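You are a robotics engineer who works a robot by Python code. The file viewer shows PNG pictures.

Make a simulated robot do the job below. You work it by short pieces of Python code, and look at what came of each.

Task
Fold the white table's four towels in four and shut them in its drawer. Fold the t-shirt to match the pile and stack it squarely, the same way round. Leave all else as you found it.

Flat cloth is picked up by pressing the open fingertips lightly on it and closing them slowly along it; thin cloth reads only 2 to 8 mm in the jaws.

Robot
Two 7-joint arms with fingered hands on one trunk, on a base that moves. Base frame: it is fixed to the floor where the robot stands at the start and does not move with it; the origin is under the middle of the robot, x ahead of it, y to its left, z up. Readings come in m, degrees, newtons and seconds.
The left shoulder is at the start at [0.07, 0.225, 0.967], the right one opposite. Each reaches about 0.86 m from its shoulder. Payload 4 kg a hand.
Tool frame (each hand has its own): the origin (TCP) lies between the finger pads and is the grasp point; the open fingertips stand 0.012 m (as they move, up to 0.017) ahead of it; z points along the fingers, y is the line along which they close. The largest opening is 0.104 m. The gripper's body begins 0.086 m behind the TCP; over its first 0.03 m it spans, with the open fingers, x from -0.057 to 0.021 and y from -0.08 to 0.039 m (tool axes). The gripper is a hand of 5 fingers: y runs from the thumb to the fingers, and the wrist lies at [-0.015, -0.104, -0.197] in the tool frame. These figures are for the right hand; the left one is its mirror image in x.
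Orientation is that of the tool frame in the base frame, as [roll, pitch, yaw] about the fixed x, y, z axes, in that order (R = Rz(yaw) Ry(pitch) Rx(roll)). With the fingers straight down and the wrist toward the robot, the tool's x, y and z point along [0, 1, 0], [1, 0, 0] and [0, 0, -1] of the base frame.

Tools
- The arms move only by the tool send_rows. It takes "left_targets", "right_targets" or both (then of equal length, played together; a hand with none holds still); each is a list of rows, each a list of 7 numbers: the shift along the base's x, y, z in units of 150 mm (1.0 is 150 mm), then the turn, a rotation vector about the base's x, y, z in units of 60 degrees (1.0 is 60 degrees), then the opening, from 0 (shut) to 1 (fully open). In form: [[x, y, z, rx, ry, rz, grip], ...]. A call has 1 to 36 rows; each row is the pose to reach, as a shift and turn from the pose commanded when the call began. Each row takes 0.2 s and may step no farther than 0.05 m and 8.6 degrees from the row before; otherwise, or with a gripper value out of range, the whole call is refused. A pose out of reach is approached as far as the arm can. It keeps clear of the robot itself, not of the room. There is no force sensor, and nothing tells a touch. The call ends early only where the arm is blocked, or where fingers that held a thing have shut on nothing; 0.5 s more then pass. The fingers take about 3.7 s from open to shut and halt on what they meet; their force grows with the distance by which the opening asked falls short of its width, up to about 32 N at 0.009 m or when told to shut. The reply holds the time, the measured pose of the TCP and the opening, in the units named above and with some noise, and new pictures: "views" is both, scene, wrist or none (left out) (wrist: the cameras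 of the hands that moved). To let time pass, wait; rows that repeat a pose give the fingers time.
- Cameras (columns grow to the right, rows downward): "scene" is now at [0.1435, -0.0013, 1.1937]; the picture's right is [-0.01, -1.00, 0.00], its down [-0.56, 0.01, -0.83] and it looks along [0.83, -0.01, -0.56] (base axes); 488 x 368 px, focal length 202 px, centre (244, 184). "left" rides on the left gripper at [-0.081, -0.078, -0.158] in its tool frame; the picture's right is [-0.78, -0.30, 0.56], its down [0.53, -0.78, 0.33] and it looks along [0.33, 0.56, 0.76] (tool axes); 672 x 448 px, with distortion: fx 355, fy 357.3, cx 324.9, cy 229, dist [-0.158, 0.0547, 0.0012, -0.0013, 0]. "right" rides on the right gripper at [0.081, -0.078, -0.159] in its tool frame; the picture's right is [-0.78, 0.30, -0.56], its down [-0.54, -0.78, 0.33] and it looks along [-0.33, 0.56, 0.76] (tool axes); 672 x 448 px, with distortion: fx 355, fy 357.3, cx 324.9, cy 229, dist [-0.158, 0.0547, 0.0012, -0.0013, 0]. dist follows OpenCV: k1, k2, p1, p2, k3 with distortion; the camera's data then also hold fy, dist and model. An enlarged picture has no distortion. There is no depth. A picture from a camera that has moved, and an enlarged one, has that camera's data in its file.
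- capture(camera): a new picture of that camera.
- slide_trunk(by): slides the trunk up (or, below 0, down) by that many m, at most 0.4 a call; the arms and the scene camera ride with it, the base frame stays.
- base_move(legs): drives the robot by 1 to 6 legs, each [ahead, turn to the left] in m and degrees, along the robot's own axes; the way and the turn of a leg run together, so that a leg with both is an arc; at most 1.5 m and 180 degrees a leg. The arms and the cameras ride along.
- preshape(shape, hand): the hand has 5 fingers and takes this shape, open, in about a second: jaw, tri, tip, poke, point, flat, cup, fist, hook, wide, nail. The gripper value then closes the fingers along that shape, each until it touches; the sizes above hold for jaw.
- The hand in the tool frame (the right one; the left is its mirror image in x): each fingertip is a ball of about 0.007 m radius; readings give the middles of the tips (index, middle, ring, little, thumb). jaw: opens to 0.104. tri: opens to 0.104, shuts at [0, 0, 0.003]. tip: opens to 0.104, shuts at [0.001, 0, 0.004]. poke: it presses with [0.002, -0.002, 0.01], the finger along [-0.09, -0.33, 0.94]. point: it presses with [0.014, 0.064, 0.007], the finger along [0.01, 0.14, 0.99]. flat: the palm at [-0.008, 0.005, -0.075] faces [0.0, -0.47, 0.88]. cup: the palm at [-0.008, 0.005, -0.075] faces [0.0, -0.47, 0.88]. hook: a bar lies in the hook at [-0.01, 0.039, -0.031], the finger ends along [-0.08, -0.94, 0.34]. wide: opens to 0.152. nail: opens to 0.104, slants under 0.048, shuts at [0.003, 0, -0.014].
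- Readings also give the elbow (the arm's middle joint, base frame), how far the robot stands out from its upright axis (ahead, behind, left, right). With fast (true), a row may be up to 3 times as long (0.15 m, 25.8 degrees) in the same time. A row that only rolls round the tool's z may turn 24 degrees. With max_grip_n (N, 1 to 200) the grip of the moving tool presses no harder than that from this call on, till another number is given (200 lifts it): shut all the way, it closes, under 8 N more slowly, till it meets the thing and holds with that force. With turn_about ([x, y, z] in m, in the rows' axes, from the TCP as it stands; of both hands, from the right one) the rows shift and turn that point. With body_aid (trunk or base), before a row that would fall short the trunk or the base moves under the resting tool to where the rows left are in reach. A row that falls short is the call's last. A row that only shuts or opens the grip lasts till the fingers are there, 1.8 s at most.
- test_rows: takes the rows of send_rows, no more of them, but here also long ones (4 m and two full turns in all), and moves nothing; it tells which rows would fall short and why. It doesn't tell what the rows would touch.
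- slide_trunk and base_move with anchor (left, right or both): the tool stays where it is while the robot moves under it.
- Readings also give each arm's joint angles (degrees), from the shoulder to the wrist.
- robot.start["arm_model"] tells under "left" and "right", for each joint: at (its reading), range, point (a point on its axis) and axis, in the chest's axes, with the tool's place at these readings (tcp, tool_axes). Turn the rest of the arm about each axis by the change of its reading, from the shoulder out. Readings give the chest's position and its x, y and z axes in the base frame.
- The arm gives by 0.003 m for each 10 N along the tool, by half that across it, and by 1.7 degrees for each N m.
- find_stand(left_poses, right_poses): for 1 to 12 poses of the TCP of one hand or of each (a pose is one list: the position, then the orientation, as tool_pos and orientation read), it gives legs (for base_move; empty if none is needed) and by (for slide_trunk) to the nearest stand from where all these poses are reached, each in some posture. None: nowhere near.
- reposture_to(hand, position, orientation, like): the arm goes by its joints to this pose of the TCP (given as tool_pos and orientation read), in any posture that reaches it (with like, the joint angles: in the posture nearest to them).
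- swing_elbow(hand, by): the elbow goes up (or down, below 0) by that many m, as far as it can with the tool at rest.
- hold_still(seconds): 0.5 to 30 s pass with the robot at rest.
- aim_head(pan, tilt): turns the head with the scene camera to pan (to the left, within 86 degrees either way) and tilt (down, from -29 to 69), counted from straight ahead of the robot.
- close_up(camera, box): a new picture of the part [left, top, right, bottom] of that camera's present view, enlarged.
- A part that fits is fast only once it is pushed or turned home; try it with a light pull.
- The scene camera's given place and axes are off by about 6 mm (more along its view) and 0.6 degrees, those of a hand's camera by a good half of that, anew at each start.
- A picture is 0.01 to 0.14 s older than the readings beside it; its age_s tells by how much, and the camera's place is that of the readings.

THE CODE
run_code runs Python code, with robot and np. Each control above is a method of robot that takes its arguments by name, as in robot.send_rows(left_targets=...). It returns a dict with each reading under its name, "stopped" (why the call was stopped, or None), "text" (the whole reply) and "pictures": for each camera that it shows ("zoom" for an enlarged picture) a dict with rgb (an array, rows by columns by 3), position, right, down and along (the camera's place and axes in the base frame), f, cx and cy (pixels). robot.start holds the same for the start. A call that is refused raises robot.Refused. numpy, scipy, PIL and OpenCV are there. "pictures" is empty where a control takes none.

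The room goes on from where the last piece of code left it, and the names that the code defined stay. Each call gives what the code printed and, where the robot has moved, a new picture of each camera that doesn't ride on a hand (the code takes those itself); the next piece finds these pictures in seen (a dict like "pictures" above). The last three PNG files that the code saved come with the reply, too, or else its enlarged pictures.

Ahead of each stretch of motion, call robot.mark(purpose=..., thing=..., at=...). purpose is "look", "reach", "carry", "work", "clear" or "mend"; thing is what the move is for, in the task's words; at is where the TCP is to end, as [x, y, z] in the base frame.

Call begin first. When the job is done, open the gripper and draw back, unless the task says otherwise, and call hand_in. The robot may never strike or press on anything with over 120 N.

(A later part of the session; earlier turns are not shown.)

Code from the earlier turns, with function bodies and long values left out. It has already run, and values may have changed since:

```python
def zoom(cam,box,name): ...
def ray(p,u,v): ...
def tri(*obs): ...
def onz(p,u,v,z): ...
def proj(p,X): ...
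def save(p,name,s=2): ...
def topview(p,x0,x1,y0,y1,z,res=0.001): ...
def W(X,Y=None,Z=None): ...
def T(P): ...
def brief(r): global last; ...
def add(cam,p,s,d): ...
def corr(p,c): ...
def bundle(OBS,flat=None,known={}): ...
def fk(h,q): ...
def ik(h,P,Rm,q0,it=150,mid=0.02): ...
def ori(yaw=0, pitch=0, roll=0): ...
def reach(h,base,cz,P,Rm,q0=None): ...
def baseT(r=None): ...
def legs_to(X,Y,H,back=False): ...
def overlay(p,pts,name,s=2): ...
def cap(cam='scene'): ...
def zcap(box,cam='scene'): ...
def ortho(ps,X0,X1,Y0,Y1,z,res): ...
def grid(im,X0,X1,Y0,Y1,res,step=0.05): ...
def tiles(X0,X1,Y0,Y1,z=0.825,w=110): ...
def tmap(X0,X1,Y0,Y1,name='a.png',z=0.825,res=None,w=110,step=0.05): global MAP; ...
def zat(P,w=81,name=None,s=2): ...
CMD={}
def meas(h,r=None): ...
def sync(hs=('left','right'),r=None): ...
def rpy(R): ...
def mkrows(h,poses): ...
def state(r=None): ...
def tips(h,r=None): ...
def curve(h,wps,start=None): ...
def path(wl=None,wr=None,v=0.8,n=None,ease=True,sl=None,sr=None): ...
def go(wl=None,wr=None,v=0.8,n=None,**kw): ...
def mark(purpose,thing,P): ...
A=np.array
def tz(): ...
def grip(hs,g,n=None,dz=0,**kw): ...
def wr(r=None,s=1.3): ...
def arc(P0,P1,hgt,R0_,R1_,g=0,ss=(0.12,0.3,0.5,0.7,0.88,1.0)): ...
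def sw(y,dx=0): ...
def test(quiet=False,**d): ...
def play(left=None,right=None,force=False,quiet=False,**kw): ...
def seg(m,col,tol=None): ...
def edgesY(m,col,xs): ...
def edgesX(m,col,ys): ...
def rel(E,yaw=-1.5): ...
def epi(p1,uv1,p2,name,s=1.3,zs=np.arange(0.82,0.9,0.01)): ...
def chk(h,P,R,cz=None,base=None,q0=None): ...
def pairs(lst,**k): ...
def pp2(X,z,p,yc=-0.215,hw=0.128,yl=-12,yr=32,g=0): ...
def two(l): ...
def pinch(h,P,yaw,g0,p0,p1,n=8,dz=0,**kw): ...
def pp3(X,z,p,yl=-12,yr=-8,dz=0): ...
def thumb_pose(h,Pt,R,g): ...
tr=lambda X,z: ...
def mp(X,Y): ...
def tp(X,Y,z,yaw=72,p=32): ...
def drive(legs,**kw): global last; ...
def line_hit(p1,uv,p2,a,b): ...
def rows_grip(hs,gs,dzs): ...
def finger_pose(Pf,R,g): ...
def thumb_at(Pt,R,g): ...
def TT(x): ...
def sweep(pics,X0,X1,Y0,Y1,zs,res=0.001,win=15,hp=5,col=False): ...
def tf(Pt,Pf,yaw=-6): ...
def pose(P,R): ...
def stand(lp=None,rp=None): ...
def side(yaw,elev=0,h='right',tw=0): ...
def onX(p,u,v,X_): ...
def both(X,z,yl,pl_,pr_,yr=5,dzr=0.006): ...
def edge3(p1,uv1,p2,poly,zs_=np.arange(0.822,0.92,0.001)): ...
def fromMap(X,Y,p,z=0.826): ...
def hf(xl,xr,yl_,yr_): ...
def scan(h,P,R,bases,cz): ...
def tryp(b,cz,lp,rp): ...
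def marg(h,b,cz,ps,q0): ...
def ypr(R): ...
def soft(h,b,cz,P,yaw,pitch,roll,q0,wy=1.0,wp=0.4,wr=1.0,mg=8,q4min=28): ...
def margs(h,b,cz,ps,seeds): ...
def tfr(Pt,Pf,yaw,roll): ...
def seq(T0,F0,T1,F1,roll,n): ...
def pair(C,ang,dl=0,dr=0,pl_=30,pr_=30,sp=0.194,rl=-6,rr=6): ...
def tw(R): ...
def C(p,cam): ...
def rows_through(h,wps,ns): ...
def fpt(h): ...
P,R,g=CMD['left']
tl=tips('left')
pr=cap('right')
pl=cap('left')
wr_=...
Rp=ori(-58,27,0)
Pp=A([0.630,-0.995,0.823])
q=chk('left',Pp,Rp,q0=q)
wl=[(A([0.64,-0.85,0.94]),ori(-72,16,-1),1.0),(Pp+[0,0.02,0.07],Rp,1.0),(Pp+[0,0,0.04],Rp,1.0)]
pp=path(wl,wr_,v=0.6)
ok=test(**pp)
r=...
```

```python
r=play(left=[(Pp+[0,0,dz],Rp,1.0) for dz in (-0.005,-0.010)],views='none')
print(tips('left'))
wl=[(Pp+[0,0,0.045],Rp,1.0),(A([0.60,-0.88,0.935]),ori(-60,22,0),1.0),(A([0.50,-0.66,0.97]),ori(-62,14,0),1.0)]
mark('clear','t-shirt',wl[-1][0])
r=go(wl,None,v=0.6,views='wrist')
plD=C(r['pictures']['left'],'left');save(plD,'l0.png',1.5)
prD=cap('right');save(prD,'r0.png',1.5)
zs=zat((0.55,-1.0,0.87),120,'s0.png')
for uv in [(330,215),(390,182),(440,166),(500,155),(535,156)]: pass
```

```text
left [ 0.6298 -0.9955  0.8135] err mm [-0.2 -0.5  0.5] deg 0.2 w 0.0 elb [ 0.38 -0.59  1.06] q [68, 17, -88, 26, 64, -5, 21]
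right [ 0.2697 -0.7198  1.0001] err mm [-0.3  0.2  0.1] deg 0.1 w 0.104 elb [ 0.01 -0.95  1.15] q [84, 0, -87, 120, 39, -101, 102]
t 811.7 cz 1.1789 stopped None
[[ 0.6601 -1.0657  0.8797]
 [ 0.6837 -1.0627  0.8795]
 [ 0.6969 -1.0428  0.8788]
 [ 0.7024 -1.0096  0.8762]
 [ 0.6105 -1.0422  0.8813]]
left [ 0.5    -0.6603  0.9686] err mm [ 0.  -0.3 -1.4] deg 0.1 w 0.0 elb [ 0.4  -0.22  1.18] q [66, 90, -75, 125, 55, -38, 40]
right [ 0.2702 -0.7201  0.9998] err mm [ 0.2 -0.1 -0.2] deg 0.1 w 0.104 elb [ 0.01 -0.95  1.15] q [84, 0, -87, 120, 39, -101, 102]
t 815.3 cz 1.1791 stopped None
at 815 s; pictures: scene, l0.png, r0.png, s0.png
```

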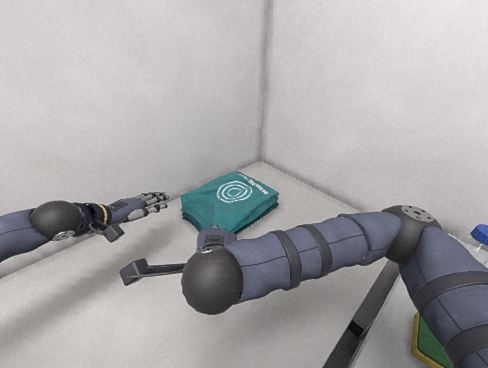

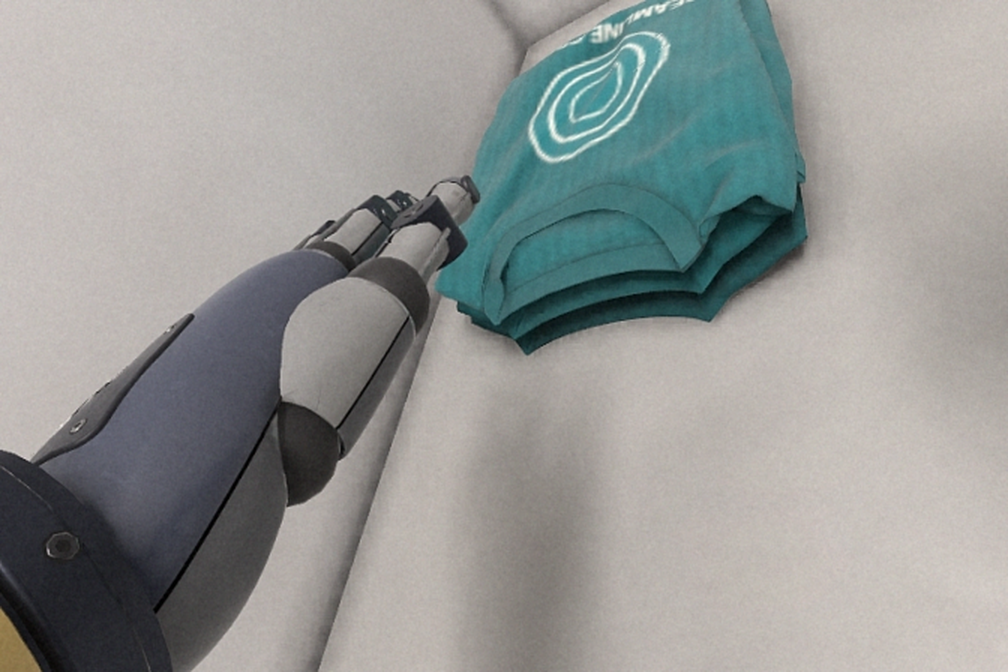

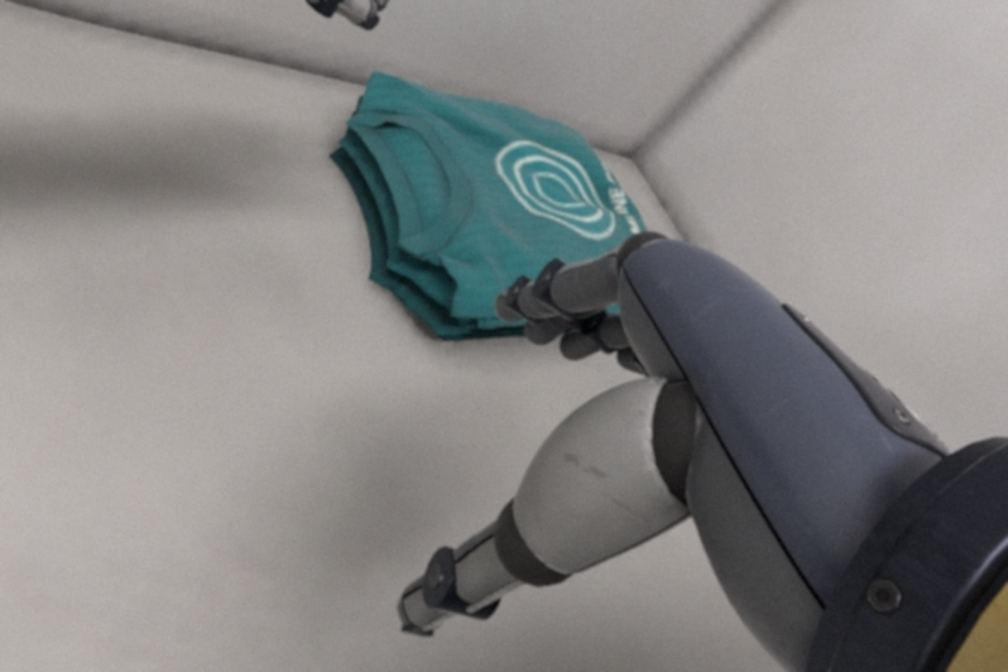

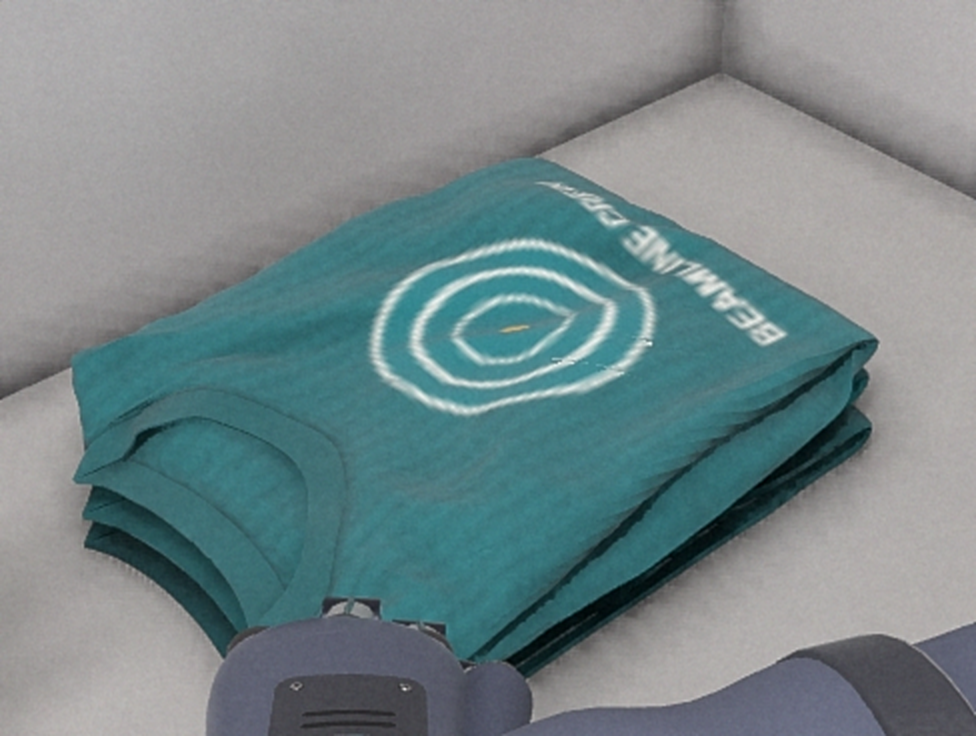

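```python
print('near crease mine',onX(zs,878/2,343/2,0.425),'pile',onX(zs,871/2,378/2,0.425),onX(zs,871/2,430/2,0.425))
print('far crease',onX(zs,540/2,157/2,0.69))
print('shfar',TT(tri((plD,437/1.5,290/1.5),(prD,374/1.5,72/1.5),(zs,73/2,355/2))))
print('shnear',TT(tri((plD,792/1.5,213/1.5),(prD,451/1.5,316/1.5))),'pile',TT(tri((plD,806/1.5,240/1.5),(prD,441/1.5,338/1.5))))
for uv in [(290,255),(330,228),(390,190),(440,178),(500,159)]: print(uv,onX(zs,uv[0]/2,uv[1]/2,0.685))
mark('clear','t-shirt',CMD['left'][0])
r=robot.preshape(shape='jaw',hand='left');last=r;sync(['left']);state()
mark('look','drawer',CMD['left'][0])
r=robot.aim_head(pan=80,tilt=62);last=r
sc=cap();save(sc,'s0.png',2)
print(proj(sc,W([0,-0.32,0.75])))
```

```text
near crease mine [ 0.425 -1.159  0.878] pile [ 0.425  -1.1568  0.8557] [ 0.425  -1.1627  0.8162]
far crease [ 0.69   -1.1518  0.8709]
shfar (array([ 0.6792, -0.8367,  0.8859]), [0.001, 0.0004, 0.0008])
shnear (array([ 0.4111, -0.8389,  0.8618]), [0.0005, 0.0005]) pile (array([ 0.41  , -0.8461,  0.8297]), [0.0001, 0.0001])
(290, 255) [ 0.685  -0.9688  0.8843]
(330, 228) [ 0.685  -0.9958  0.8902]
(390, 190) [ 0.685  -1.0373  0.8978]
(440, 178) [ 0.685  -1.0724  0.8912]
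(500, 159) [ 0.685  -1.1168  0.886 ]
left [ 0.5001 -0.6604  0.9688] err mm [0. 0. 0.] deg 0.0 w 0.1 elb [ 0.4  -0.22  1.18] q [66, 90, -75, 125, 55, -38, 40]
right [ 0.2701 -0.7198  0.9999] err mm [ 0.1  0.2 -0.1] deg 0.1 w 0.104 elb [ 0.01 -0.95  1.15] q [84, 0, -87, 120, 39, -101, 102]
t 816.2 cz 1.1791 stopped None
[[188.69  258.822]]
at 818 s; pictures: scene, s0.png
```

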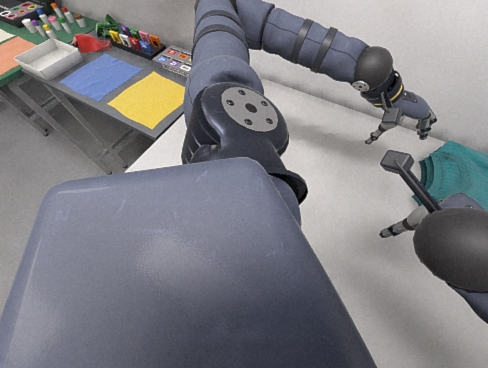

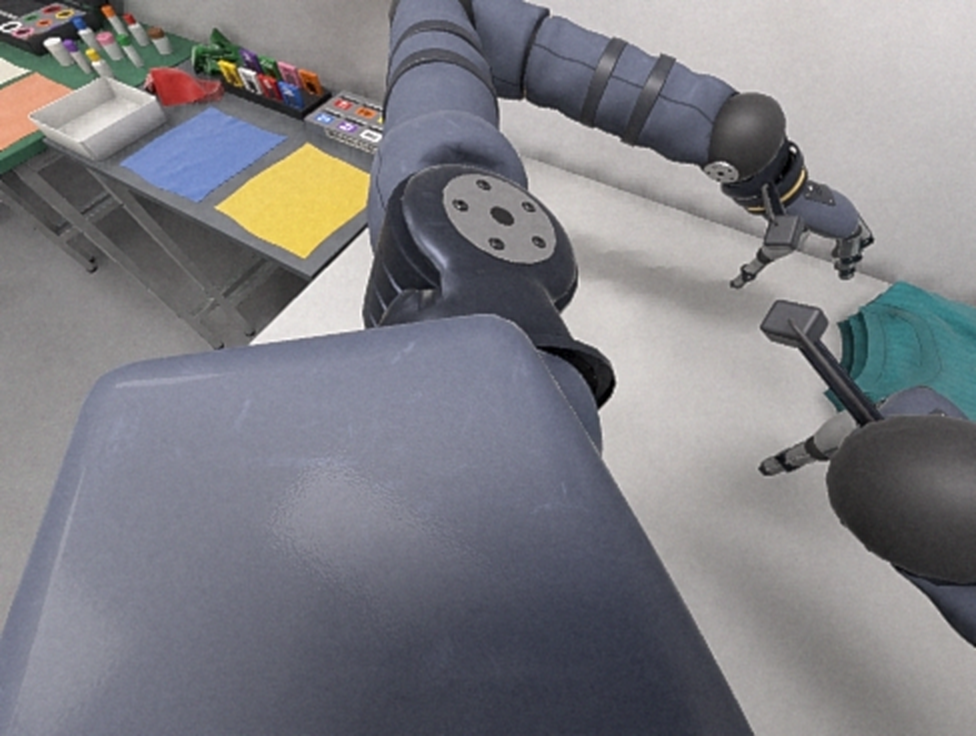

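```python
mark('clear','white table',[-0.15,-0.36,1.0])
r=drive([[-0.066,28.5],[-0.35,0]]);state()
r=robot.aim_head(pan=8,tilt=45);last=r
sc=cap();save(sc,'s0.png',2)
pr=cap('right');save(pr,'r0.png',1.5)
print(proj(sc,W([0,-0.32,0.75])))
```

```text
base [ -0.4613  -0.3276 -22.3   ] stopped None
left [ 0.1253 -0.1953  0.968 ] err mm [0. 0. 0.] deg 0.0 w 0.0994 elb [-0.17  0.15  1.18] q [66, 90, -75, 125, 55, -38, 40]
right [-0.0502 -0.3554  0.9991] err mm [0. 0. 0.] deg 0.0 w 0.104 elb [-0.17 -0.67  1.15] q [84, 0, -87, 120, 39, -101, 102]
t 821.8 cz 1.1791 stopped None
[[207.1468 255.9006]]
at 824 s; pictures: scene, s0.png, r0.png
```

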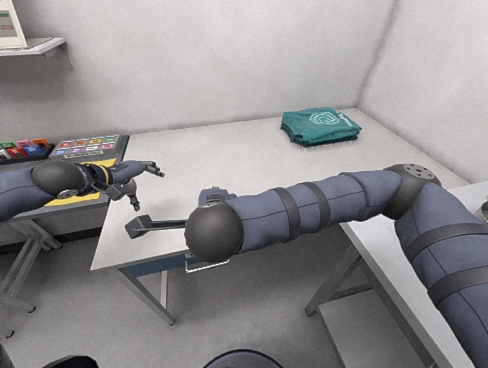

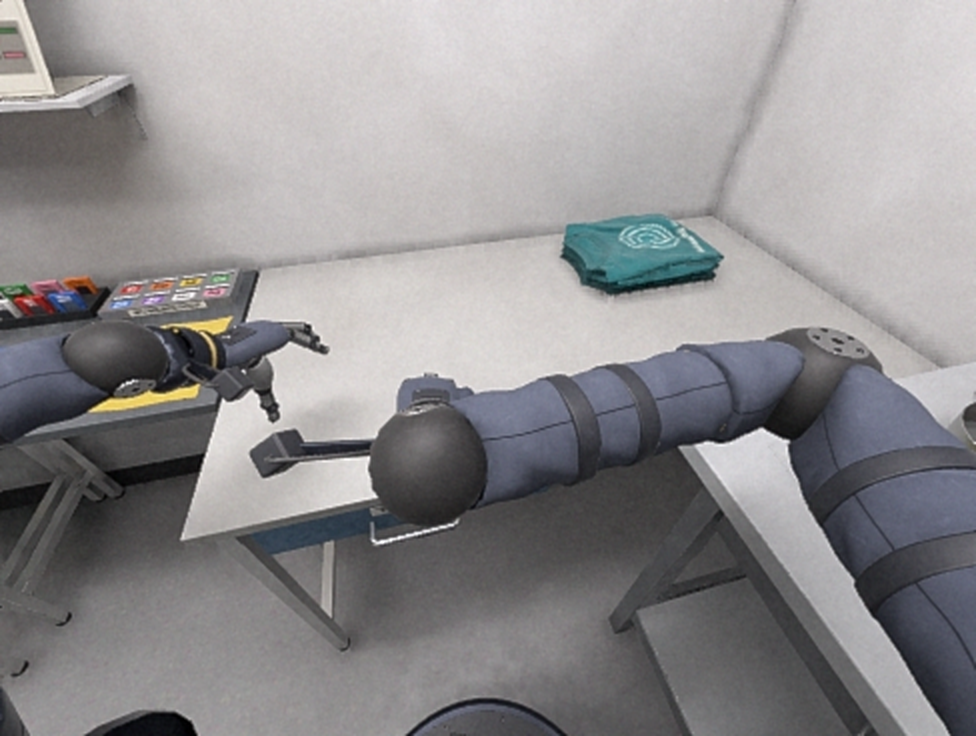

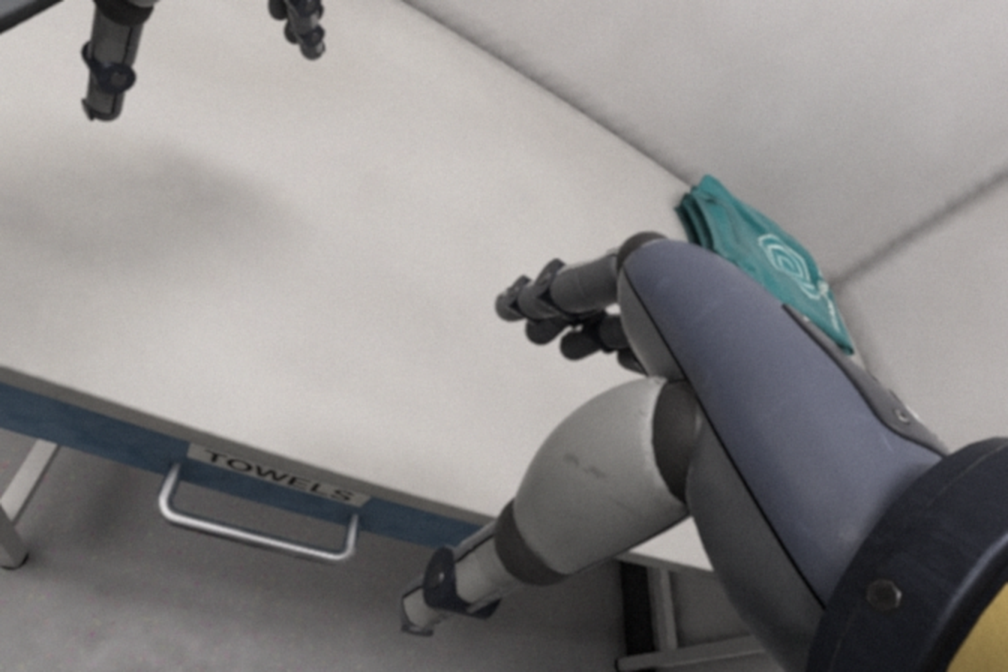

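```python
zs=zat((0.55,-0.98,0.86),95,'s0.png')
zd=zat((0.0,-0.22,0.76),130,'s1.png')
print('handle',TT(tri((pr,166/1.5,512/1.5),(sc,374/2,542/2))))
```

```text
handle (array([-0.035 , -0.253 ,  0.7495]), [0.0, 0.0])
at 824 s; pictures: s0.png, s1.png
```

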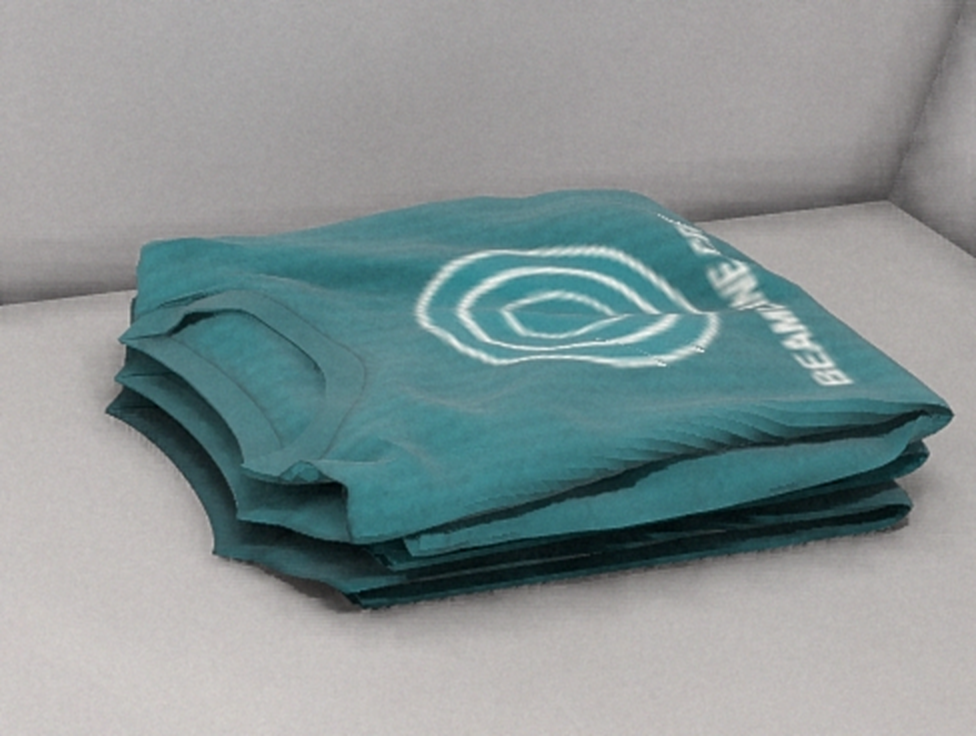

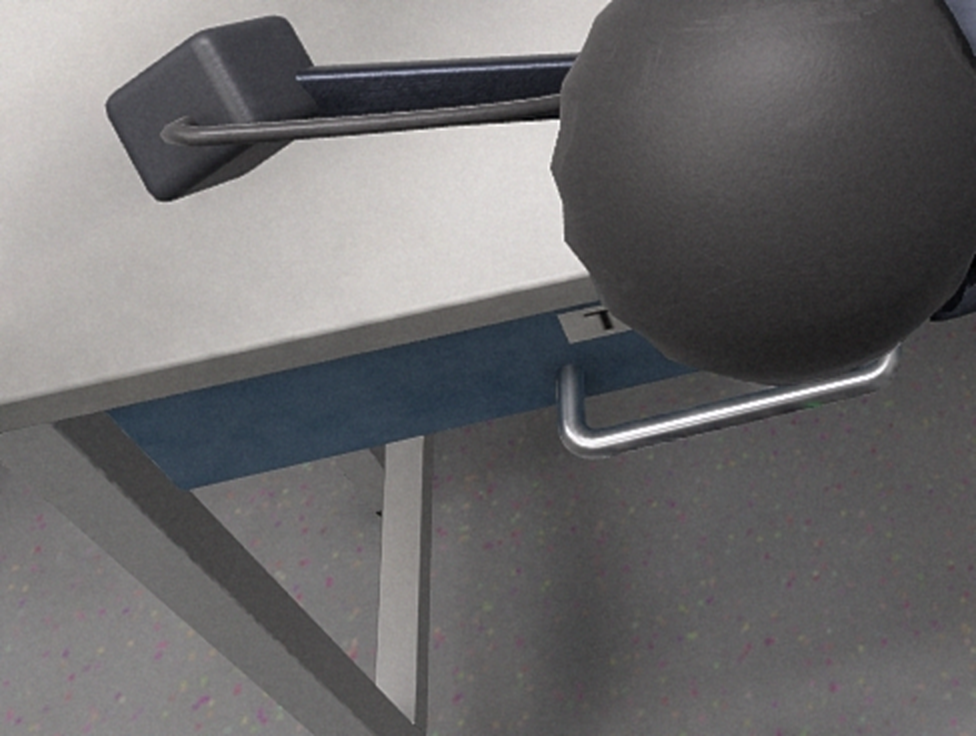

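Request:
hand_in()

```text
Handed in.
```

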